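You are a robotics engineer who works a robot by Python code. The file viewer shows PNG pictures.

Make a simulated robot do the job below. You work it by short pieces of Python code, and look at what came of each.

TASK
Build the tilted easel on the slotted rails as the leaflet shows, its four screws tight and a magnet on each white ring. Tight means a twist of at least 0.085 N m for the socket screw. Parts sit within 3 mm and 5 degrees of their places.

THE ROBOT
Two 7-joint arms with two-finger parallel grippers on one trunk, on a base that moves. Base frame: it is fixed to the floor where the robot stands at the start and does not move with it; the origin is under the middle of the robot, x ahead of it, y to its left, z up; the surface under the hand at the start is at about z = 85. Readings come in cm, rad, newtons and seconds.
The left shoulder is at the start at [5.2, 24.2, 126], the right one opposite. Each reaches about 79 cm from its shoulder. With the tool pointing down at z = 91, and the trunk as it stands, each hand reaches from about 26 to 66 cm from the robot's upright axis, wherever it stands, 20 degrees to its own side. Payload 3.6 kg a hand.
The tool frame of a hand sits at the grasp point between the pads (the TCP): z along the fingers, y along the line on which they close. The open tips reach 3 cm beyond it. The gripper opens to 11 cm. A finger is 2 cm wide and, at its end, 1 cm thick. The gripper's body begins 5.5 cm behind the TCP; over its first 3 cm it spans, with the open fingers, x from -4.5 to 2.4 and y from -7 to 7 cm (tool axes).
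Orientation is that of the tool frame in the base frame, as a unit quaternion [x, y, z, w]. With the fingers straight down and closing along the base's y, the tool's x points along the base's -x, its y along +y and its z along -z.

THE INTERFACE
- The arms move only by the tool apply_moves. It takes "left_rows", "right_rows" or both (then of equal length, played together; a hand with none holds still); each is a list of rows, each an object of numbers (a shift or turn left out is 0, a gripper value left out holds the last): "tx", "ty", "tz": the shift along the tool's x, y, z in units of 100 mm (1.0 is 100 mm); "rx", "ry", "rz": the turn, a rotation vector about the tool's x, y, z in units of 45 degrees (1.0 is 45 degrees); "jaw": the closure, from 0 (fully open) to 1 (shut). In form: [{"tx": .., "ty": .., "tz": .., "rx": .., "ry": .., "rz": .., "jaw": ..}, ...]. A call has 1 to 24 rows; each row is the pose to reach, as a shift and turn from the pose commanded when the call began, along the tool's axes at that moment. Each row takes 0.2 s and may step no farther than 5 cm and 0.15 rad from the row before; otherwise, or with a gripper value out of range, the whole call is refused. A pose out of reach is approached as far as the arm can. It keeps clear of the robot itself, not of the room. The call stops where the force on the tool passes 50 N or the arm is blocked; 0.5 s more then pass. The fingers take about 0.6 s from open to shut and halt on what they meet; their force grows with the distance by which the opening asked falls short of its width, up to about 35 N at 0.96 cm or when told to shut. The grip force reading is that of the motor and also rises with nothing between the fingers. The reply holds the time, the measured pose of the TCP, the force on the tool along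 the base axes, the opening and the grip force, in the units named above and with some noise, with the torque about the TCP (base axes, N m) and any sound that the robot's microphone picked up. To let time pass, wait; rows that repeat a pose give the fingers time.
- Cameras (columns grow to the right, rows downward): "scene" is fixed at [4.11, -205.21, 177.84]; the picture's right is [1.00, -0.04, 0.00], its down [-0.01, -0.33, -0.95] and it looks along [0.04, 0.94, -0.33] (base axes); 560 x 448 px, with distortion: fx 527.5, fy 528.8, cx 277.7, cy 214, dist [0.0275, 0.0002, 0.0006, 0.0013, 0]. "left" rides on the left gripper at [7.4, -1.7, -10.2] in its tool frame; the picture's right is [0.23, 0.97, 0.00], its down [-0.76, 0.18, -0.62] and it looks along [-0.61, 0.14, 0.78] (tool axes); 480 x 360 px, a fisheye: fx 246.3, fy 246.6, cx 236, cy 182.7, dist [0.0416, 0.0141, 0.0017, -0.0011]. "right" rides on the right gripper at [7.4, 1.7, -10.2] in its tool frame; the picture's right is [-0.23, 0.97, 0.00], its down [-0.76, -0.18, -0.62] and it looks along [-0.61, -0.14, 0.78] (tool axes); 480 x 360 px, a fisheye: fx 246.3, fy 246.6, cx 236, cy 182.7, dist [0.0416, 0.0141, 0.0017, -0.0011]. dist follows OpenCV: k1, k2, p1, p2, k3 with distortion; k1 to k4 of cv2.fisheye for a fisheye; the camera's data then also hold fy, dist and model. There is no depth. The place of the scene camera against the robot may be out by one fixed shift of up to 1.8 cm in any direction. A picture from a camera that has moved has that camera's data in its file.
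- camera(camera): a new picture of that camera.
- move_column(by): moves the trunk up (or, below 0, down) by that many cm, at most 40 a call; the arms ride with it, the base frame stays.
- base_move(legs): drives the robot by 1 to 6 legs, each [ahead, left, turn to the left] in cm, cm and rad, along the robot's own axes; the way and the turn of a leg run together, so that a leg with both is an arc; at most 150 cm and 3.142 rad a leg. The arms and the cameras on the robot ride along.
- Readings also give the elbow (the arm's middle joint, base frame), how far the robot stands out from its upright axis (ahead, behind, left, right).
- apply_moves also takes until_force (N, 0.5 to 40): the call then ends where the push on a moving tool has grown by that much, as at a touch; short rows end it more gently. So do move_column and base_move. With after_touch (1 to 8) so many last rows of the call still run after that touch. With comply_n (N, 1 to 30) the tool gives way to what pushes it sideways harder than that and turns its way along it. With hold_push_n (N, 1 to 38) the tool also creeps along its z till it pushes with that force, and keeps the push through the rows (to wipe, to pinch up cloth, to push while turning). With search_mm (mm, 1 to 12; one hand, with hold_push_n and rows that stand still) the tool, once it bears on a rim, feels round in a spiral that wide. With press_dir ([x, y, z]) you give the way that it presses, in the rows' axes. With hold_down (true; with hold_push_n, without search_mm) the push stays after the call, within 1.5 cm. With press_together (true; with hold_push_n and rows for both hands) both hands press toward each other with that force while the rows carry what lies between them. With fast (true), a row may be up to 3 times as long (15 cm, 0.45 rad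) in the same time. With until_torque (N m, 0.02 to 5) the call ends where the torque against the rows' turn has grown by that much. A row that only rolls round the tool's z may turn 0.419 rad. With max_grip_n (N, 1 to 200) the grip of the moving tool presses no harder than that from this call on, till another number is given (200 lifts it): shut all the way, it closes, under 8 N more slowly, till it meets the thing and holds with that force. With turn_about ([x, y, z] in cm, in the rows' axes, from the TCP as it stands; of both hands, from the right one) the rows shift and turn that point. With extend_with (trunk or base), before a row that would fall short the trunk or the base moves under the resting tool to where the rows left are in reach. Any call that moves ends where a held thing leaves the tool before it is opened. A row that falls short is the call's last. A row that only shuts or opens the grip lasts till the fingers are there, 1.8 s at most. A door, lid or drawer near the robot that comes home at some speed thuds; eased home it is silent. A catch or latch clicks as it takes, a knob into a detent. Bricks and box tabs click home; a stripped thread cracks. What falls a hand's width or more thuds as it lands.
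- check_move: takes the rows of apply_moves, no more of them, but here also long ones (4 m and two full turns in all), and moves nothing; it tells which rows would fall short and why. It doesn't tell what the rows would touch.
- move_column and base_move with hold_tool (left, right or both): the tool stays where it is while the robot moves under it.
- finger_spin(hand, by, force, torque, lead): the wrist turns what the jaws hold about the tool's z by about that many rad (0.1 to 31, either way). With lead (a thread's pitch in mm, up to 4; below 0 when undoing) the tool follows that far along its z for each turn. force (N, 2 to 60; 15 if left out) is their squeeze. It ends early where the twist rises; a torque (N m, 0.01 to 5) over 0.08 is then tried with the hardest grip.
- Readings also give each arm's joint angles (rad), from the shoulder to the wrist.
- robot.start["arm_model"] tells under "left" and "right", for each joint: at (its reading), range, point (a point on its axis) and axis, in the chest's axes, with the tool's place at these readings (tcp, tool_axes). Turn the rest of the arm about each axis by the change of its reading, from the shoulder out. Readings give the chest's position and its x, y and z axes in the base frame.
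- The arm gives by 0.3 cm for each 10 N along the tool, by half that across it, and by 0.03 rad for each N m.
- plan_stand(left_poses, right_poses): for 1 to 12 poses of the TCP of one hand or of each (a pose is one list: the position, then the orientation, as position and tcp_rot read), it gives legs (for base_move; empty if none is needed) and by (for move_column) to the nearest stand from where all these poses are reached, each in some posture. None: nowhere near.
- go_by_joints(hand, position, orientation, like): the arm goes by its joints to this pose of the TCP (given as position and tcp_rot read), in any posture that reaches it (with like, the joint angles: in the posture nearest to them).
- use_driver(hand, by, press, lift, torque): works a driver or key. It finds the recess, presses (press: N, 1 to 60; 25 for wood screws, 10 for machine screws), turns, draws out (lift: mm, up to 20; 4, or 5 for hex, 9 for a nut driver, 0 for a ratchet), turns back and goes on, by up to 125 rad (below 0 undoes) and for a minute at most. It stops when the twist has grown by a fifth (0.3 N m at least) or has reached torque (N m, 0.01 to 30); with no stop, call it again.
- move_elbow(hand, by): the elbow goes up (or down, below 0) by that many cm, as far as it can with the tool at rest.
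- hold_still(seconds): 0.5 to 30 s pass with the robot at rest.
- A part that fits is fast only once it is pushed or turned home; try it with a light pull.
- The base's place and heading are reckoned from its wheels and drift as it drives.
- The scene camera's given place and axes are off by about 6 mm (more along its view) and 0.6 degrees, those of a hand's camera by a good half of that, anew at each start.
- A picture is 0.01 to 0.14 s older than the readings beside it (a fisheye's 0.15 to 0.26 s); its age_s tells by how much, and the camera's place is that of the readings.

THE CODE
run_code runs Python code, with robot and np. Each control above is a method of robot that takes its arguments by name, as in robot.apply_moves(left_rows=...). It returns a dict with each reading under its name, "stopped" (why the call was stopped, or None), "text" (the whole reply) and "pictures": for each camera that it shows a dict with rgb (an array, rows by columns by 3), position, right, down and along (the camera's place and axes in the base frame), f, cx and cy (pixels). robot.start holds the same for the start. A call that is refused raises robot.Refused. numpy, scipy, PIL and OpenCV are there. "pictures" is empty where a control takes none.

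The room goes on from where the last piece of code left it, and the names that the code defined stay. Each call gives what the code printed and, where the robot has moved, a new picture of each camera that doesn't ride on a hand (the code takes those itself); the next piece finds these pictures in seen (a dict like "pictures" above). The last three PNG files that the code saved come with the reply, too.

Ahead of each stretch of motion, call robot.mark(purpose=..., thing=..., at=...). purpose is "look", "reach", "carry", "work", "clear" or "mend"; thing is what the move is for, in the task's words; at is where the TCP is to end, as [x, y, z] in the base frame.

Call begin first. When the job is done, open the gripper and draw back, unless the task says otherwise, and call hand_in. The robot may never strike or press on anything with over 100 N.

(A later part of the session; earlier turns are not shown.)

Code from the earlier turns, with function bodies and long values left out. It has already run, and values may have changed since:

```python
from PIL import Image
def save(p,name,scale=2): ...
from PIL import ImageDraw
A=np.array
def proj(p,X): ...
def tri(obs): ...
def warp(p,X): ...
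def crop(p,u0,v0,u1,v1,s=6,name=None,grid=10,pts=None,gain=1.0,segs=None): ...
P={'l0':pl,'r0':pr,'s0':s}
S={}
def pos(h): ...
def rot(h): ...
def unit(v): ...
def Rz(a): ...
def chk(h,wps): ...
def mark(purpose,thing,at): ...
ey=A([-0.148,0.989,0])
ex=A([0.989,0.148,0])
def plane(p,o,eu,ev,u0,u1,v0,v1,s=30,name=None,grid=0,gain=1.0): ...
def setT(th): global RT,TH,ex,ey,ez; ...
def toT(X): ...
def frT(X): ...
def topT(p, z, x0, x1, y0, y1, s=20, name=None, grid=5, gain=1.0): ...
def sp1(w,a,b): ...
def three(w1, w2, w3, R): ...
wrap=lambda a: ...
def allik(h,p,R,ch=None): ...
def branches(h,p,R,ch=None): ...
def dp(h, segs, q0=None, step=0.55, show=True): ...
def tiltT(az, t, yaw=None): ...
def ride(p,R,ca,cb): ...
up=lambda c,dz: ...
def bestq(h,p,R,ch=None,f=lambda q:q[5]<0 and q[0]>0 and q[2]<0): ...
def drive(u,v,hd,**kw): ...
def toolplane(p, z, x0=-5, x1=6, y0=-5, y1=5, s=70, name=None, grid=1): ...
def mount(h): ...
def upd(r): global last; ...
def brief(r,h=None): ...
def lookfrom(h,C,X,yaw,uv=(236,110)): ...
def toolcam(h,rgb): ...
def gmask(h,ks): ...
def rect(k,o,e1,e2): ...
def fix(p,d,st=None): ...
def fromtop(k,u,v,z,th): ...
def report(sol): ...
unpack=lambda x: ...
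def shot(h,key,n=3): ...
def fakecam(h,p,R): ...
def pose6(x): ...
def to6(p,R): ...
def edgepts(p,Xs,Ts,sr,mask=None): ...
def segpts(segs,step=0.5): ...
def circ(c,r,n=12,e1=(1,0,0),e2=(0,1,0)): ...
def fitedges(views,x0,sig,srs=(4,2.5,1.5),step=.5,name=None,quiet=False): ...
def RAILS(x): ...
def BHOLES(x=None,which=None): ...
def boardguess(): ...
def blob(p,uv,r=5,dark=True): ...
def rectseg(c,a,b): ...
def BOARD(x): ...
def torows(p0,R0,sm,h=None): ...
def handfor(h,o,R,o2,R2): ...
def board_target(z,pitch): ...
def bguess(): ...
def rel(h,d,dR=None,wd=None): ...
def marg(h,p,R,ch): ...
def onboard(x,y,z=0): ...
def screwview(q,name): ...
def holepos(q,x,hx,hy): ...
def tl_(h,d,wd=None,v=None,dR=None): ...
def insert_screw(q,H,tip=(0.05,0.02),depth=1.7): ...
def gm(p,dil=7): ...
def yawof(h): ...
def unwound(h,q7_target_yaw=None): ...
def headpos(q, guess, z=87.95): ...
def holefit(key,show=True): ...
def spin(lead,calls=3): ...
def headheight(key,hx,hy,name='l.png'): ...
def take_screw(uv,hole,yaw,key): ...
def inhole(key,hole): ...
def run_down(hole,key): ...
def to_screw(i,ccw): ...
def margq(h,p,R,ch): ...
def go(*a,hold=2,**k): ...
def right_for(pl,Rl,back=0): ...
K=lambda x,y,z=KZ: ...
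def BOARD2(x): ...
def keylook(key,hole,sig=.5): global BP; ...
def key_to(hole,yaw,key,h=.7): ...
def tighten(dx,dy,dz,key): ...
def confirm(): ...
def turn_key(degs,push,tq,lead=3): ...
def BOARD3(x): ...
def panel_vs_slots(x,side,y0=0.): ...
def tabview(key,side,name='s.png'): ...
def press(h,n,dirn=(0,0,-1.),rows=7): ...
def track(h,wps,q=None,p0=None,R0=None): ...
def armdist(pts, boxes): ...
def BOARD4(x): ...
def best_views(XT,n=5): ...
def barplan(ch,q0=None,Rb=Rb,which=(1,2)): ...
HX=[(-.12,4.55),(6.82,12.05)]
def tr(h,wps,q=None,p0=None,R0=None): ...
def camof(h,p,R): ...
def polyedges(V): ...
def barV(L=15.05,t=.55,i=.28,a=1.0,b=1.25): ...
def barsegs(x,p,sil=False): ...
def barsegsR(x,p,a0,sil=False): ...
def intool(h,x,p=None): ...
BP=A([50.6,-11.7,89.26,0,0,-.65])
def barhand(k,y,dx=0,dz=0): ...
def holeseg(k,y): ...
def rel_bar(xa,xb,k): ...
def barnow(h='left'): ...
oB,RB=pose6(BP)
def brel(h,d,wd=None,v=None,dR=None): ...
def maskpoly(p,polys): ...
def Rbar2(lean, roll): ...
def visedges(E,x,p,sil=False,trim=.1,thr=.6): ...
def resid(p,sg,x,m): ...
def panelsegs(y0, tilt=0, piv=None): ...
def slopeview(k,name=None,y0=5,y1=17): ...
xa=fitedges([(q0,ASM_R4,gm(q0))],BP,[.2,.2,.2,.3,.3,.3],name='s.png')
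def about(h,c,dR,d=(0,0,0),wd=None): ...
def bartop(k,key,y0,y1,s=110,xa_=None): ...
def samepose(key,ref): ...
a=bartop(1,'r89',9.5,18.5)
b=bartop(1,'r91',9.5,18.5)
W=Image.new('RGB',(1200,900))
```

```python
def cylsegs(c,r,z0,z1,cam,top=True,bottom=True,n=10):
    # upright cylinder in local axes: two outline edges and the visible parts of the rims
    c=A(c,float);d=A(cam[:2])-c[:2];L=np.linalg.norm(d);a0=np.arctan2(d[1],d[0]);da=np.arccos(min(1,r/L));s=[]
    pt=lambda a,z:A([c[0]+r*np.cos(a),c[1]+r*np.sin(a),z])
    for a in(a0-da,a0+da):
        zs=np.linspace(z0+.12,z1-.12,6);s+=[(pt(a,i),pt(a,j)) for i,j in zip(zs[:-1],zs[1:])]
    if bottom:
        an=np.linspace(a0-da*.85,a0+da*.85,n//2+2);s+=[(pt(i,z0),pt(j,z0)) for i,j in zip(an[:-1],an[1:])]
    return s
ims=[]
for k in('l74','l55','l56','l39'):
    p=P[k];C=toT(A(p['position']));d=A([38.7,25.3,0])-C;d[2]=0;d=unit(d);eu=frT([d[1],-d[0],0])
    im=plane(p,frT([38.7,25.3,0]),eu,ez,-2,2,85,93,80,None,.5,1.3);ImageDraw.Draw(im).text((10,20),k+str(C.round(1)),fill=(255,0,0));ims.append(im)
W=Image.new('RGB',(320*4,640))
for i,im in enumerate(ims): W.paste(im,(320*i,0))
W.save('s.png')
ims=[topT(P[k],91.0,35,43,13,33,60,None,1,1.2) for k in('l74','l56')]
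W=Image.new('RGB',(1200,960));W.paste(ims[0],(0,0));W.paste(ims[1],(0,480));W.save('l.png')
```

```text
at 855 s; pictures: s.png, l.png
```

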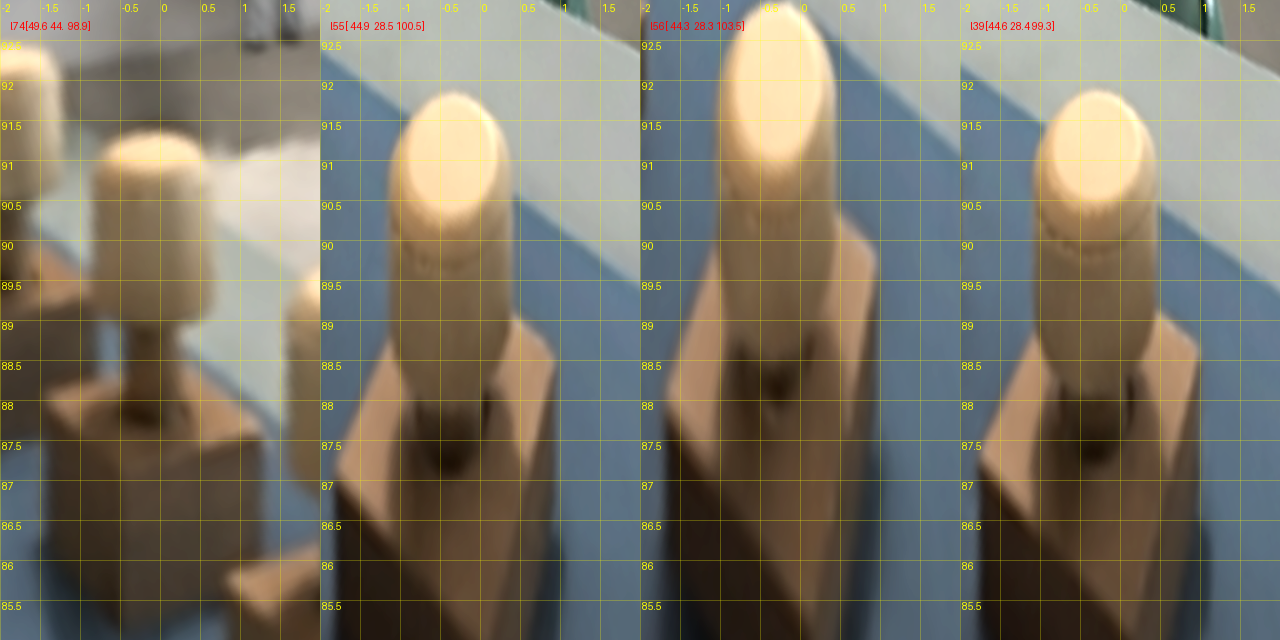

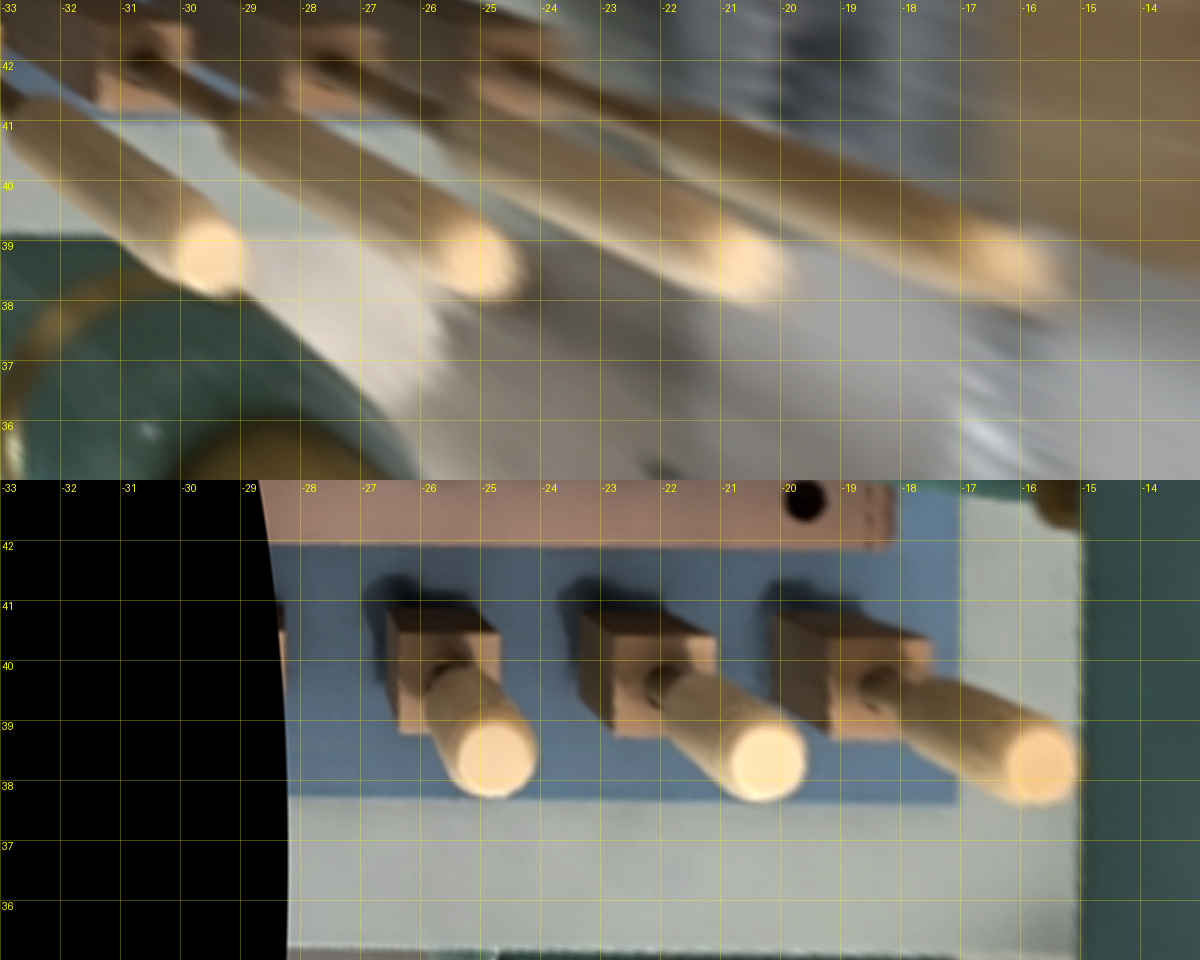

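```python
YW=RT@Rz(-.65)@RT.T
RpL=YW@tiltT(-90,30,-90);RpR=YW@tiltT(90,30,90)
print(np.round(RT.T@RpL,2),np.round(RT.T@RpR,2))
PEG=[frT([38.68,29.6,91.1]),frT([38.63,25.05,91.1]),frT([38.58,20.5,91.1]),frT([38.53,15.95,91.1])]
def pegtcp(h,top): return top+RB@A([0,1.55 if h=='left' else -1.55,1.1])
def holetop(k,s): return oB+RB@A([HX[k][0],s*13.18,HX[k][1]+1.18])
BOX=[([38.8,-61,85],[70,-58.4,111.7]),([37,-24,89],[63,-22.4,97]),([50,-24,89],[63,-22.4,105]),([56,-24,89],[63,-22.4,111.2]),([50,-1,89],[63,.6,105]),([56,-1,89],[63,.6,111.2]),([31,-80,80],[100,56,85.6])]
up=lambda p,d:p+A([0,0,d])
wL=[tl_('left',[0,0,-3])[:2],(frT([47,20,101.5]),Rbar2(30,40)),(frT([40,32,99]),RpL),(pegtcp('left',PEG[0]),RpL),(up(pegtcp('left',PEG[0]),6),RpL),(up(pegtcp('left',holetop(0,1)),7.5),RpL),(up(pegtcp('left',holetop(0,1)),2),RpL)]
wR=[tl_('right',[0,0,-6])[:2],(frT([45,6,109]),YW@tiltT(60,20,50)),(frT([38.6,12,98]),RpR),(pegtcp('right',PEG[3]),RpR),(up(pegtcp('right',PEG[3]),9),RpR),(frT([40,-22,104]),RpR),(up(pegtcp('right',holetop(0,-1)),7.5),RpR),(up(pegtcp('right',holetop(0,-1)),2),RpR),(up(pegtcp('right',holetop(1,-1)),7),RpR),(up(pegtcp('right',holetop(1,-1)),2),RpR)]
for h,w in(('left',wL),('right',wR)):
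    for i in range(2,len(w)+1): o=tr(h,w[:i])
    print('armdist',min(armdist(pts,BOX) for _,pts,_ in o));chk(h,w)
```

```text
[[ 0.01  1.   -0.01]
 [ 0.87 -0.01 -0.5 ]
 [-0.5  -0.   -0.87]] [[-0.01 -1.    0.01]
 [-0.87  0.01  0.5 ]
 [-0.5   0.   -0.87]]
   maxerr 0.00 minmargin 0.25 end q [ 0.1   0.21 -0.03  2.26  1.22 -1.64 -1.11] elbow [10. 31. 96.] wrist [ 34.  30. 112.]
   maxerr 0.00 minmargin 0.25 end q [ 0.33  0.85 -0.18  1.97  2.18 -2.14 -0.37] elbow [ 13.  48. 107.] wrist [ 40.  42. 115.]
   maxerr 0.00 minmargin 0.25 end q [ 0.17  0.7  -0.12  1.92  1.98 -2.1  -0.53] elbow [ 11.  45. 103.] wrist [ 39.  41. 109.]
   maxerr 0.00 minmargin 0.25 end q [ 0.27  0.83 -0.15  2.02  2.15 -2.12 -0.37] elbow [ 12.  48. 106.] wrist [ 39.  41. 115.]
   maxerr 0.01 minmargin 0.25 end q [ 0.89  0.14 -0.72  1.64  1.81 -2.14  0.09] elbow [ 31.  30. 107.] wrist [ 51.  13. 120.]
   maxerr 0.00 minmargin 0.25 end q [ 0.77  0.11 -0.69  1.58  1.65 -2.06 -0.08] elbow [ 29.  28. 104.] wrist [ 51.  13. 115.]
armdist 10.356360835032433
left 12 rows: every row is in reach
   maxerr 0.00 minmargin 0.52 end q [ 1.42  0.33 -1.32  1.99  1.81 -1.87  1.43] elbow [ 43. -28. 120.] wrist [ 42.   0. 127.]
   maxerr 0.00 minmargin 0.50 end q [ 1.    0.25 -1.32  1.95  1.41 -1.57  0.54] elbow [ 38. -26. 108.] wrist [ 38.   2. 114.]
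   maxerr 0.00 minmargin 0.50 end q [ 0.9   0.18 -1.36  1.78  1.26 -1.45  0.41] elbow [ 36. -24. 106.] wrist [ 38.   5. 109.]
   maxerr 0.00 minmargin 0.50 end q [ 1.07  0.17 -1.3   1.92  1.48 -1.63  0.62] elbow [ 39. -23. 110.] wrist [ 38.   5. 118.]
   maxerr 0.01 minmargin 0.13 end q [ 0.8   1.44 -0.91  2.33  2.05 -1.27 -0.34] elbow [ 21. -53. 123.] wrist [ 40. -32. 120.]
   maxerr 0.00 minmargin 0.13 end q [ 0.91  1.25 -0.88  1.88  2.22 -1.53 -0.52] elbow [ 26. -51. 120.] wrist [ 50. -36. 120.]
   maxerr 0.00 minmargin 0.14 end q [ 0.8   1.21 -0.91  1.82  2.12 -1.41 -0.63] elbow [ 25. -51. 118.] wrist [ 50. -36. 115.]
   maxerr 0.00 minmargin 0.13 end q [ 1.2   1.06 -0.92  1.58  2.39 -1.86 -0.39] elbow [ 31. -48. 121.] wrist [ 57. -36. 127.]
   maxerr 0.02 minmargin 0.13 end q [ 1.08  1.05 -0.91  1.57  2.28 -1.75 -0.5 ] elbow [ 31. -48. 119.] wrist [ 57. -36. 122.]
armdist 8.982839893109936
right 18 rows: right hand would fall short: row 5, 6, 7, 8, 9, 10 (row 5: the arm would meet the other arm; short by 2.6 cm and 0.14 rad; another posture of the arm reaches the last pose; with extend_with the robot looks for a place from which the rows are in reach)
at 855 s; pictures: scene
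```

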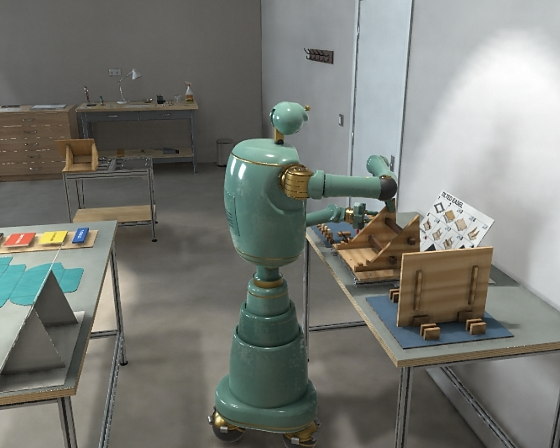

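```python
mark('clear','cross bar',pos('left')-rot('left')[:,2]*3)
r=go(left=[rel('left',[0,0,0],wd=3.3)],hold=1,ease=False,quiet=True)
preL=pegtcp('left',PEG[0])+RB@A([0,1.2,3.4]);preR=pegtcp('right',PEG[3])+RB@A([0,-1.2,3.4])
r=go(left=[tl_('left',[0,0,-2.5],3.3,1.5),(frT([50,13,101.5]),Rbar2(30,15),3.3,3.0)],hold=0,ease=False)
shot('right','r92',3);samepose('r92','r86');bartop(1,'r92',9.5,18.5).save('s.png')
mark('reach','peg',pegtcp('left',PEG[0]))
r=go(left=[(frT([46,23,101.5]),Rbar2(30,50),3.0),(frT([40,32,99]),RpL,2.8),(preL,RpL,2.8)],
     right=[rel('right',[0,0,.2],wd=3.4)+(.1,),tl_('right',[0,0,-6],3.4,2.5),(frT([47,3,110.5]),YW@tiltT(50,20,35),3.0)],hold=0)
r=go(right=[(frT([40,10.5,102]),YW@tiltT(85,28,82),2.8),(preR,RpR,2.8)],hold=3)
shot('left','l93',4);shot('right','r93',4);save(P['l93'],'l.png');save(P['r93'],'r.png')
```

```text
t=857.0 stop=None
 l T[ 49.99  13.07 101.5 ] z=[ 0.831 -0.509 -0.226] y=[ 0.261 -0.003  0.965] F=[-0.7 -0.8  0.6] M=[ 0.01  0.03 -0.01] w=3.26 g=0.0 q=[-0.01  0.08 -0.21  2.15  0.87 -0.93 -1.7 ] 
  err left [-0.01  0.07 -0.  ] 0.1 deg
t=859.9 stop=None
 l T[38.57 32.16 95.46] z=[-0.004 -0.504 -0.864] y=[ 1.    -0.013  0.002] F=[ 1.  -0.7 -0.2] M=[ 0.02 -0.03  0.01] w=2.80 g=0.0 q=[ 0.22  0.85 -0.17  1.97  2.08 -2.02 -0.51]
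 r T[ 47.05   2.98 110.7 ] z=[ 0.227  0.258 -0.939] y=[-0.573  0.815  0.086] F=[-0.2 -0.5 -0.1] M=[-0.    0.03 -0.01] w=2.96 g=0.2 q=[ 1.5   0.41 -1.33  2.01  1.86 -1.88  1.66] 
  err left [-0.14 -0.19 -0.14] 0.3 deg
  err right [ 0.05 -0.02  0.2 ] 0.3 deg
t=862.5 stop=None
 r T[38.37 13.3  95.59] z=[ 0.001  0.501 -0.866] y=[-1.     0.011  0.005] F=[-0.1 -0.7 -0.1] M=[0.01 0.03 0.  ] w=2.83 g=0.1 q=[ 0.97  0.22 -1.36  1.88  1.35 -1.51  0.5 ] 
  err right [-0.13  0.1  -0.01] 0.3 deg
at 863 s; pictures: scene, s.png, l.png, r.png
```

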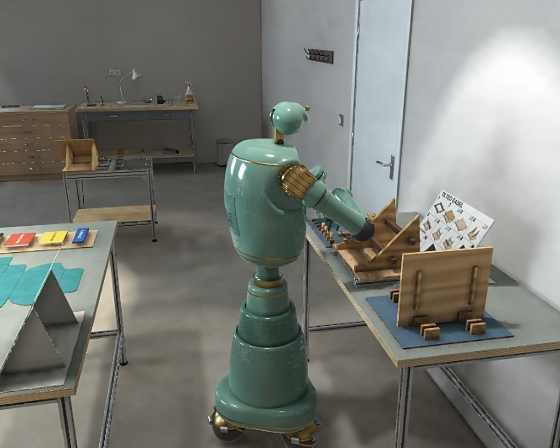

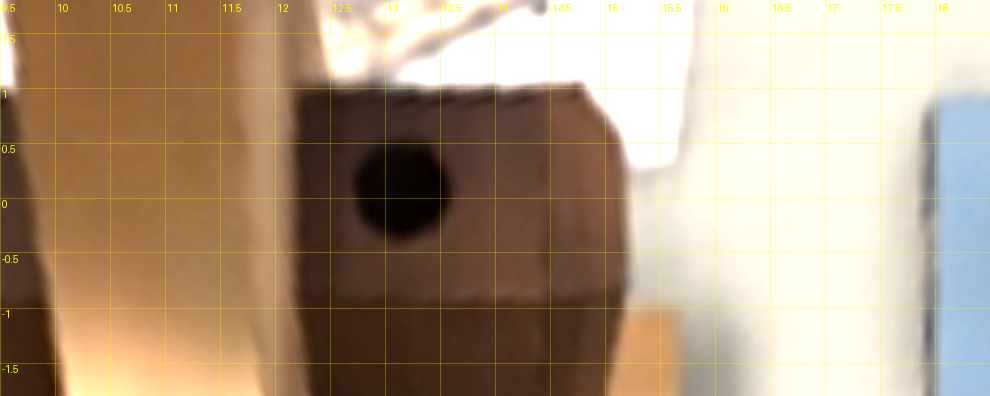

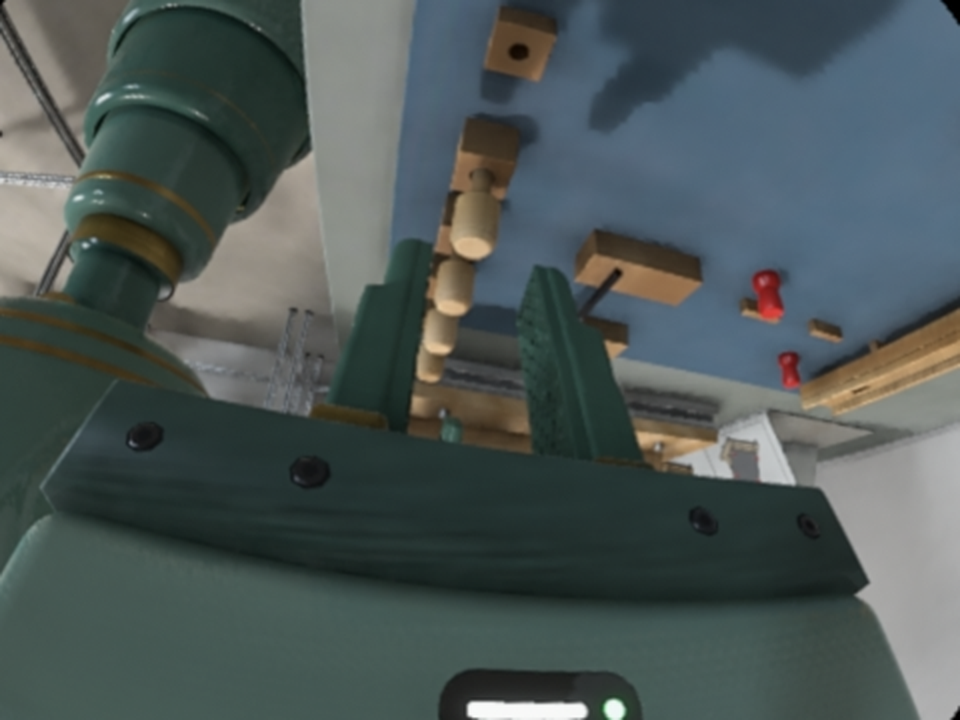

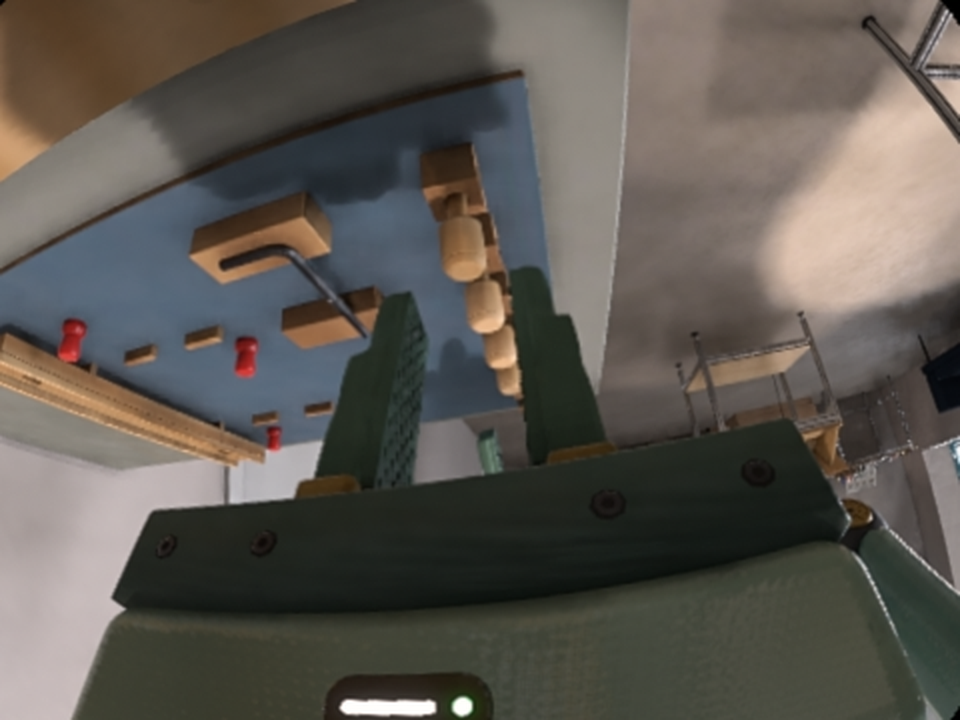

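```python
def topblob(p,X,rad=.62):
    # centre of the bright top disc, found in a level rectified patch
    X=A(X,float).copy()
    for it in range(3):
        g=np.linspace(-1.3,1.3,53);G=X+g[None,:,None]*ex+g[:,None,None]*ey;im=warp(p,G).astype(float).sum(2)
        rr=np.hypot(g[None],g[:,None]);hi=np.percentile(im[rr<.5],80);lo=np.percentile(im[(rr>.8)&(rr<1.1)],75)
        w=np.clip((im-(hi+lo)/2)/(.25*(hi-lo)+1e-6)+.5,0,1)*(rr<1.0)
        X=X+ex*(w*g[None]).sum()/w.sum()+ey*(w*g[:,None]).sum()/w.sum()
    return proj(p,X[None])[0],X
for i,X in enumerate(PEG):
    obs=[];line=''
    for k in('l93','r93','l74','l56','l55','l39'):
        uv=proj(P[k],X[None])[0]
        if not(8<uv[0]<472 and 8<uv[1]<205): continue
        u_,Xh=topblob(P[k],X);obs.append((P[k],u_));line+=' %s%s'%(k,np.round(toT(Xh)[:2],2))
    print(i,line,'->',tri(obs))
ims=[topT(P[k],91.1,36,42,13,33,60,None,1,1.2) for k in('l93','r93')]
W=Image.new('RGB',(1200,720));W.paste(ims[0],(0,0));W.paste(ims[1],(0,360));W.save('l.png')
```

```text
0  l93[38.28 29.79] r93[38.69 29.05] l74[38.82 29.6 ] -> (array([33.015, 35.462, 90.92 ]), [array([3.1, 2.2]), array([ 1.3, -0.8]), array([-0.9, -0.7])])
1  l93[38.19 25.42] r93[38.42 24.65] l74[38.65 25.56] l56[38.34 24.8 ] l55[38.81 24.99] l39[38.72 25.01] -> (array([33.607, 31.006, 90.84 ]), [array([1.7, 0.7]), array([ 0.4, -1.6]), array([1.2, 0.5]), array([ 2.7, -2.3]), array([-5.1,  0.2]), array([-3.2,  0.5])])
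2  l93[38.12 21.05] r93[38.39 20.19] l74[38.65 20.97] l56[38.3  20.31] l55[38.76 20.66] l39[38.65 20.62] -> (array([34.355, 26.535, 90.868]), [array([1.8, 1. ]), array([ 0.3, -1.7]), array([ 0.1, -0.1]), array([ 2.3, -2.1]), array([-3.7,  1.2]), array([-2.1,  0.6])])
3  l93[38.11 16.66] r93[38.32 15.77] l74[38.66 16.6 ] l56[38.21 15.79] -> (array([35.019, 22.067, 90.942]), [array([0.7, 1.3]), array([ 0.9, -1.7]), array([-0.8,  0.4]), array([ 1.2, -1.6])])
at 863 s; pictures: l.png
```

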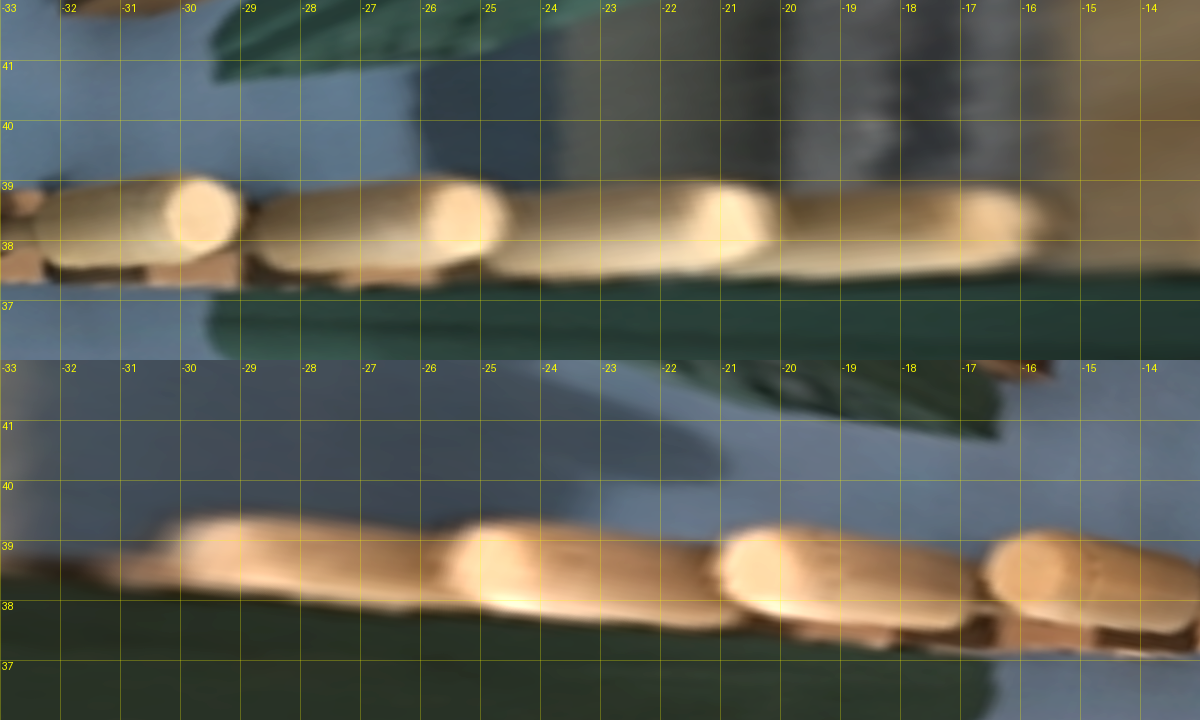

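```python
topL=frT([38.33,29.38,90.82]);topR=frT([38.25,16.0,90.95])
gL,gR=pegtcp('left',topL)+[0,0,.05],pegtcp('right',topR)+[0,0,.05]
mark('reach','peg',gL)
r=go(left=[(gL+RB@A([0,.4,1.2]),RpL,2.5,1.5),(gL,RpL,2.5,.7)],right=[(gR+RB@A([0,-.4,1.2]),RpR,2.5,1.5),(gR,RpR,2.5,.7)],hold=3,ease=False)
shot('left','l94',3);shot('right','r94',3)
def pegview(key,X,s=70,z0=-4.5,z1=1.2,w=2.6,gain=1.3):
    p=P[key];sg=1 if p['hand']=='left' else -1
    return plane(p,X,-RB[:,0]*sg*-1,ez,-w,w,z0,z1,s,None,.5,gain)
a,b=pegview('l94',topL),pegview('r94',topR)
W=Image.new('RGB',(a.width*2,a.height));W.paste(a,(0,0));W.paste(b,(a.width,0));W.save('s.png')
for k,X in(('l94',topL),('r94',topR)):
    u_,Xh=topblob(P[k],X);print(np.round(toT(Xh),2),np.round(P[k]['tR'].T@(Xh-P[k]['tp']),2))
```

```text
t=864.0 stop=None
 l T[38.44 31.19 92.02] z=[-0.004 -0.497 -0.867] y=[ 1.    -0.013  0.003] F=[0.1 0.2 0.1] M=[-0.01  0.01  0.  ] w=2.52 g=0.0 q=[ 0.18  0.78 -0.19  1.93  1.95 -1.98 -0.58]
 r T[38.34 14.45 91.98] z=[ 0.007  0.499 -0.866] y=[-1.     0.01  -0.003] F=[-0.  -0.2  0.9] M=[0.01 0.01 0.  ] w=2.52 g=0.0 q=[ 0.91  0.18 -1.39  1.78  1.25 -1.43  0.42] 
  err left [0.09 0.26 0.05] 0.3 deg
  err right [ 0.11  0.   -0.12] 0.2 deg
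[38.51 29.24 90.82] [-1.1   0.09  2.01]
[37.98 16.27 90.95] [-1.06  0.38  1.8 ]
at 864 s; pictures: scene, s.png
```

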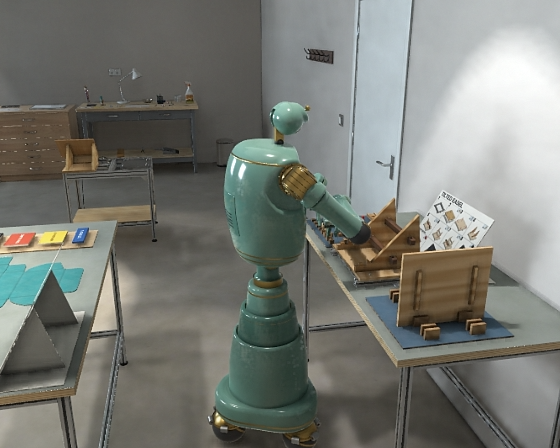

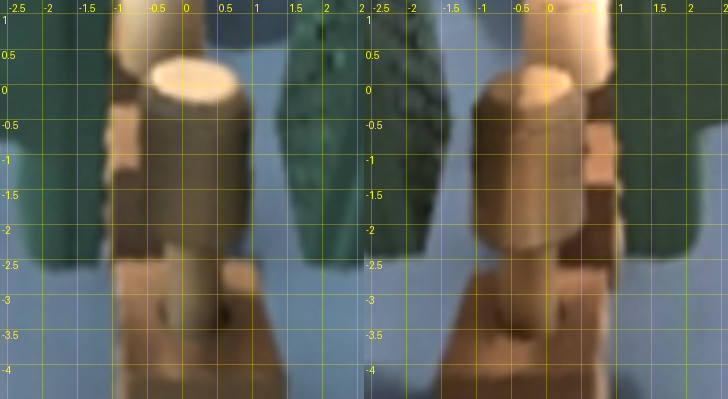

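```python
r=go(left=[brel('left',[.05,-.3,0],2.0)],right=[brel('right',[.05,.1,0],2.0)],v=.3,hold=0,ease=False,quiet=True)
r=upd(robot.apply_moves(left_rows=[dict(jaw=1.)],right_rows=[dict(jaw=1.)]));brief(r)
shot('left','l95',3);shot('right','r95',3)
mark('carry','peg',pegtcp('left',holetop(0,1))+[0,0,2])
r=go(left=[brel('left',[0,0,2.8],None,1.0),brel('left',[0,0,6.5],None,2.5)],right=[brel('right',[0,0,2.8],None,1.0),brel('right',[0,0,6.5],None,2.5)],hold=2,ease=False)
shot('left','l96',4);shot('right','r96',4)
def inhand(key,s=70):
    p=P[key];sg=1 if p['hand']=='left' else -1
    top=p['tp']+p['tR']@A([-1.55*.866+1.1*.5,0,1.55*.5+1.1*.866]);e=p['tR']@A([-.5,0,-.866])
    return plane(p,top,p['tR'][:,1],e,-2.3,2.3,-7,1.2,s,None,.5,1.4)
ims=[inhand(k) for k in('l95','l96','r95','r96')]
W=Image.new('RGB',(ims[0].width*4,ims[0].height))
for i,im in enumerate(ims): W.paste(im,(im.width*i,0))
W.save('s.png')
```

```text
t=865.5 stop=None
 l T[38.49 30.73 91.88] z=[-0.003 -0.499 -0.867] y=[ 1.    -0.01   0.002] F=[-0.1  0.3  0.2] M=[ 0.02 -0.04 -0.02] w=1.44 g=34.8 q=[ 0.18  0.77 -0.2   1.93  1.95 -1.98 -0.57]
 r T[38.52 14.54 92.09] z=[ 0.007  0.499 -0.867] y=[-1.     0.011 -0.001] F=[-0.3 -0.4  0.1] M=[ 0.01  0.01 -0.02] w=1.45 g=35.1 q=[ 0.91  0.18 -1.38  1.78  1.26 -1.43  0.42] 
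t=867.0 stop=None
 l T[38.57 30.79 98.5 ] z=[-0.003 -0.498 -0.867] y=[ 1.    -0.011  0.003] F=[-1.5 -0.3  0.3] M=[-0.    0.04 -0.01] w=1.44 g=35.0 q=[ 0.29  0.91 -0.22  2.04  2.13 -2.01 -0.4 ]
 r T[38.4  14.49 98.56] z=[ 0.006  0.498 -0.867] y=[-1.    0.01 -0.  ] F=[-0.  -0.1 -0.2] M=[-0.01 -0.02  0.01] w=1.45 g=35.1 q=[ 1.04  0.17 -1.35  1.89  1.41 -1.56  0.57] 
  err left [0.08 0.06 0.11] 0.1 deg
  err right [-0.13 -0.05 -0.03] 0.1 deg
at 867 s; pictures: scene, s.png
```

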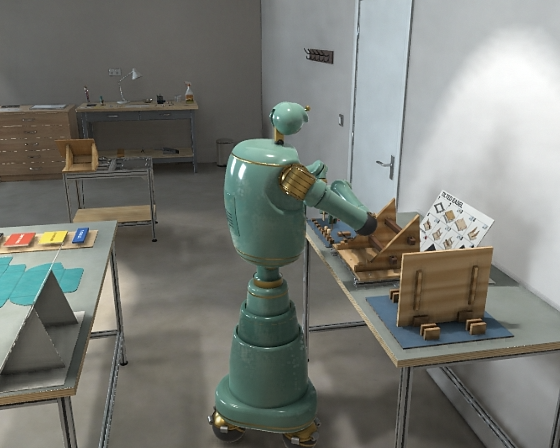

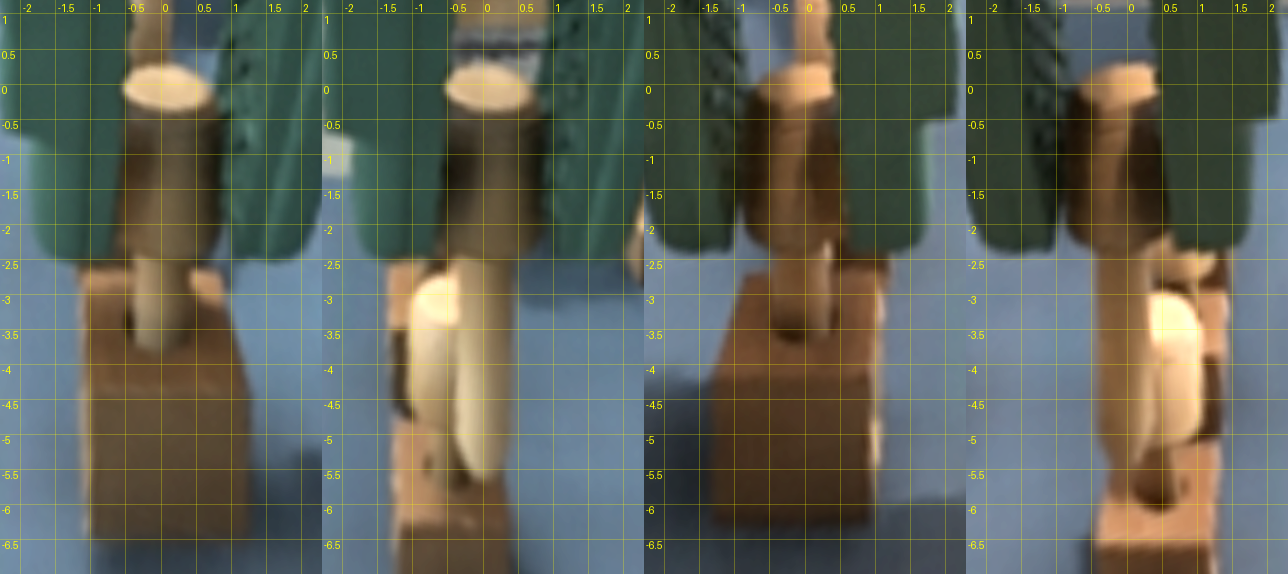

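```python
PO={'left':(1.38,1.05),'right':(1.57,1.07)};PL=5.4
def peghand(h,k,gap,out=0):
    s=1 if h=='left' else -1;return holetop(k,s)+RB@A([0,s*(PO[h][0]+out),PO[h][1]+PL+gap])
wL=[(frT([42,22,102]),RpL),(peghand('left',0,1.4,3),RpL),(peghand('left',0,1.0,.15),RpL,None,1.5)]
wR=[(frT([39,8,103.5]),RpR),(frT([40.5,-22,104.5]),RpR),(frT([44,-28,104]),RpR),(peghand('right',0,1.4,1.5),RpR),(peghand('right',0,1.0,.15),RpR,None,1.5)]
r=go(left=wL,right=wR,v=4,hold=3)
shot('left','l97',5);shot('right','r97',5);save(P['l97'],'l.png');save(P['r97'],'r.png')
print(toT(A(S['right_elbow'])))
```

```text
t=870.7 stop=None
 l T[ 50.68   2.95 102.37] z=[-0.006 -0.503 -0.864] y=[ 1.    -0.012 -0.   ] F=[ 0.3 -0.1 -0.4] M=[ 0.    0.02 -0.03] w=1.44 g=35.3 q=[ 0.9   0.16 -0.76  1.63  1.79 -2.07  0.04]
 r T[ 50.32 -26.5  102.34] z=[ 0.006  0.5   -0.866] y=[-1.     0.01  -0.002] F=[ 0.4  0.4 -0.3] M=[-0.04  0.03 -0.01] w=1.45 g=35.0 q=[ 0.91  1.25 -0.93  1.87  2.2  -1.48 -0.56] 
  err left [ 0.03 -0.06 -0.07] 0.2 deg
  err right [ 0.    0.1  -0.12] 0.1 deg
[ 25.678 -51.269 119.75 ]
at 871 s; pictures: scene, l.png, r.png
```

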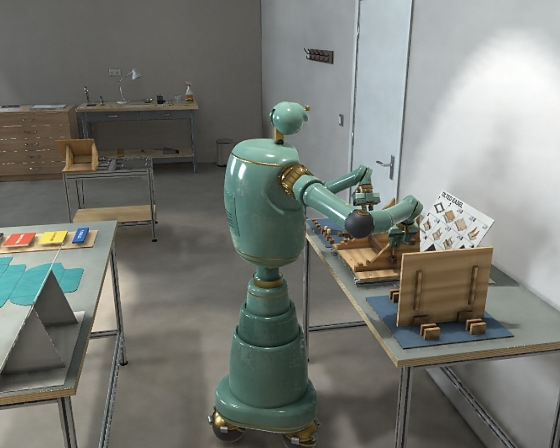

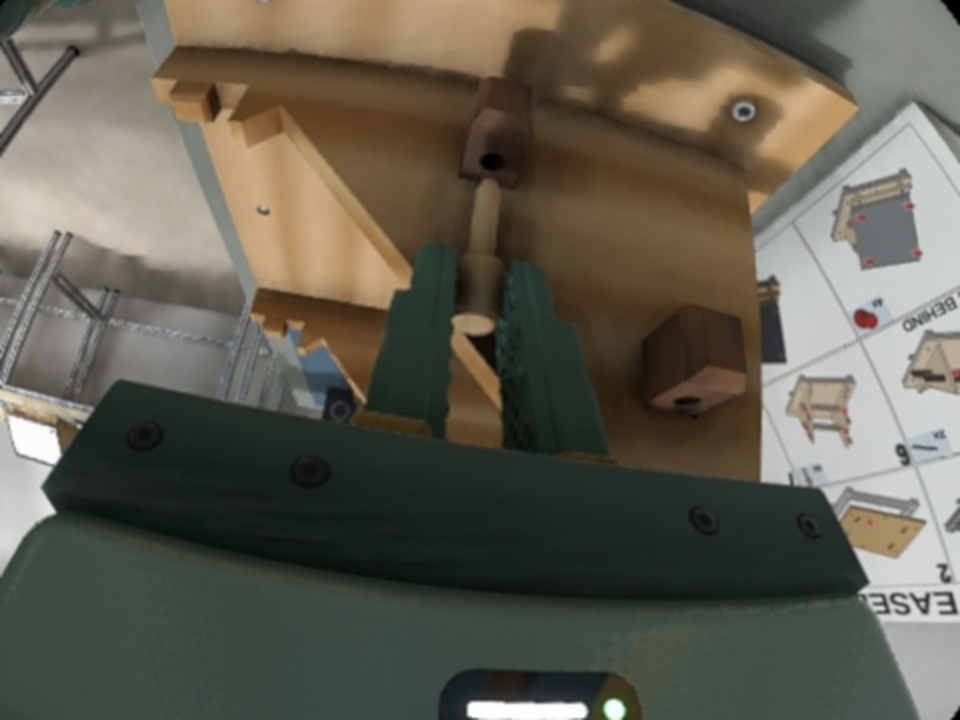

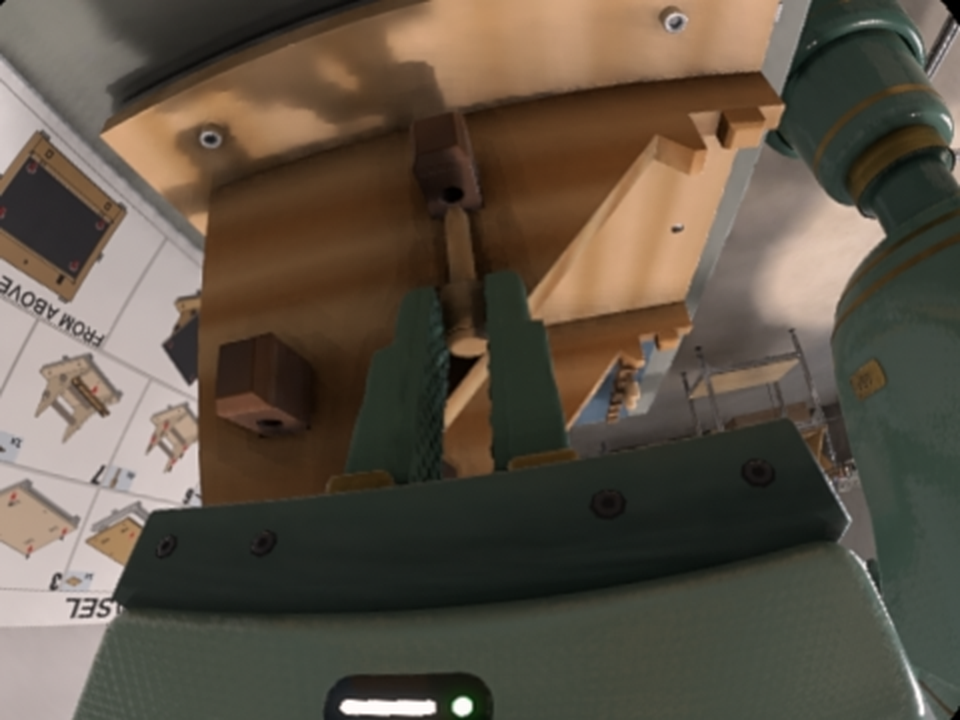

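```python
def sideasm(s,bars=(0,1),near=True):
    sg=[([1,s*18,0],[14.5,s*18,0]),([15,s*13,0],[15,s*17.5,0]),([-13,s*12.25,0],[-3,s*12.25,0]),([3,s*12.25,0],[11.5,s*12.25,0]),([-15,s*13,0],[-15,s*16,0])]+circ([10,s*15.5,.6],.5,8)+circ([-10,s*15.5,.6],.5,8)+circ([-12.5,0,0],.43,8)
    for k in bars:
        x,z=HX[k]
        sg+=[([x+a,s*12.5,z+1.17],[x+a,s*14.3,z+1.17]) for a in(-1,1)]
    return sg
FITS={}
def regside(key,name=None,sig=[.25,.25,.25,.3,.3,.3],extra=[],bars=(0,1)):
    p=P[key];s=1 if p['hand']=='left' else -1
    FITS[key]=fitedges([(p,sideasm(s,bars)+extra,gm(p))],BP,sig,srs=(3,2,1.5),name=name);return FITS[key]
regside('l97','l.png');regside('r97','r.png')
ims=[]
for k,s in(('l97',1),('r97',-1)):
    o,R=pose6(FITS[k]);ims.append(plane(P[k],o+R@A([0,s*12.25,0]),R[:,0],R[:,2],-16,15,-1,17,44,None,1,1.3))
W=Image.new('RGB',(ims[0].width,ims[0].height*2));W.paste(ims[0],(0,0));W.paste(ims[1],(0,ims[0].height));W.save('s.png')
```

```text
fit [ 50.59 -11.81  89.22  -0.06   0.09  -0.73] sd [0.04 0.03 0.05 0.23 0.14 0.12] n 90 med 0.37
fit [ 50.66 -11.47  89.26  -0.05   0.28  -0.58] sd [0.03 0.02 0.05 0.21 0.13 0.11] n 113 med 0.23
at 871 s; pictures: l.png, r.png, s.png
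```

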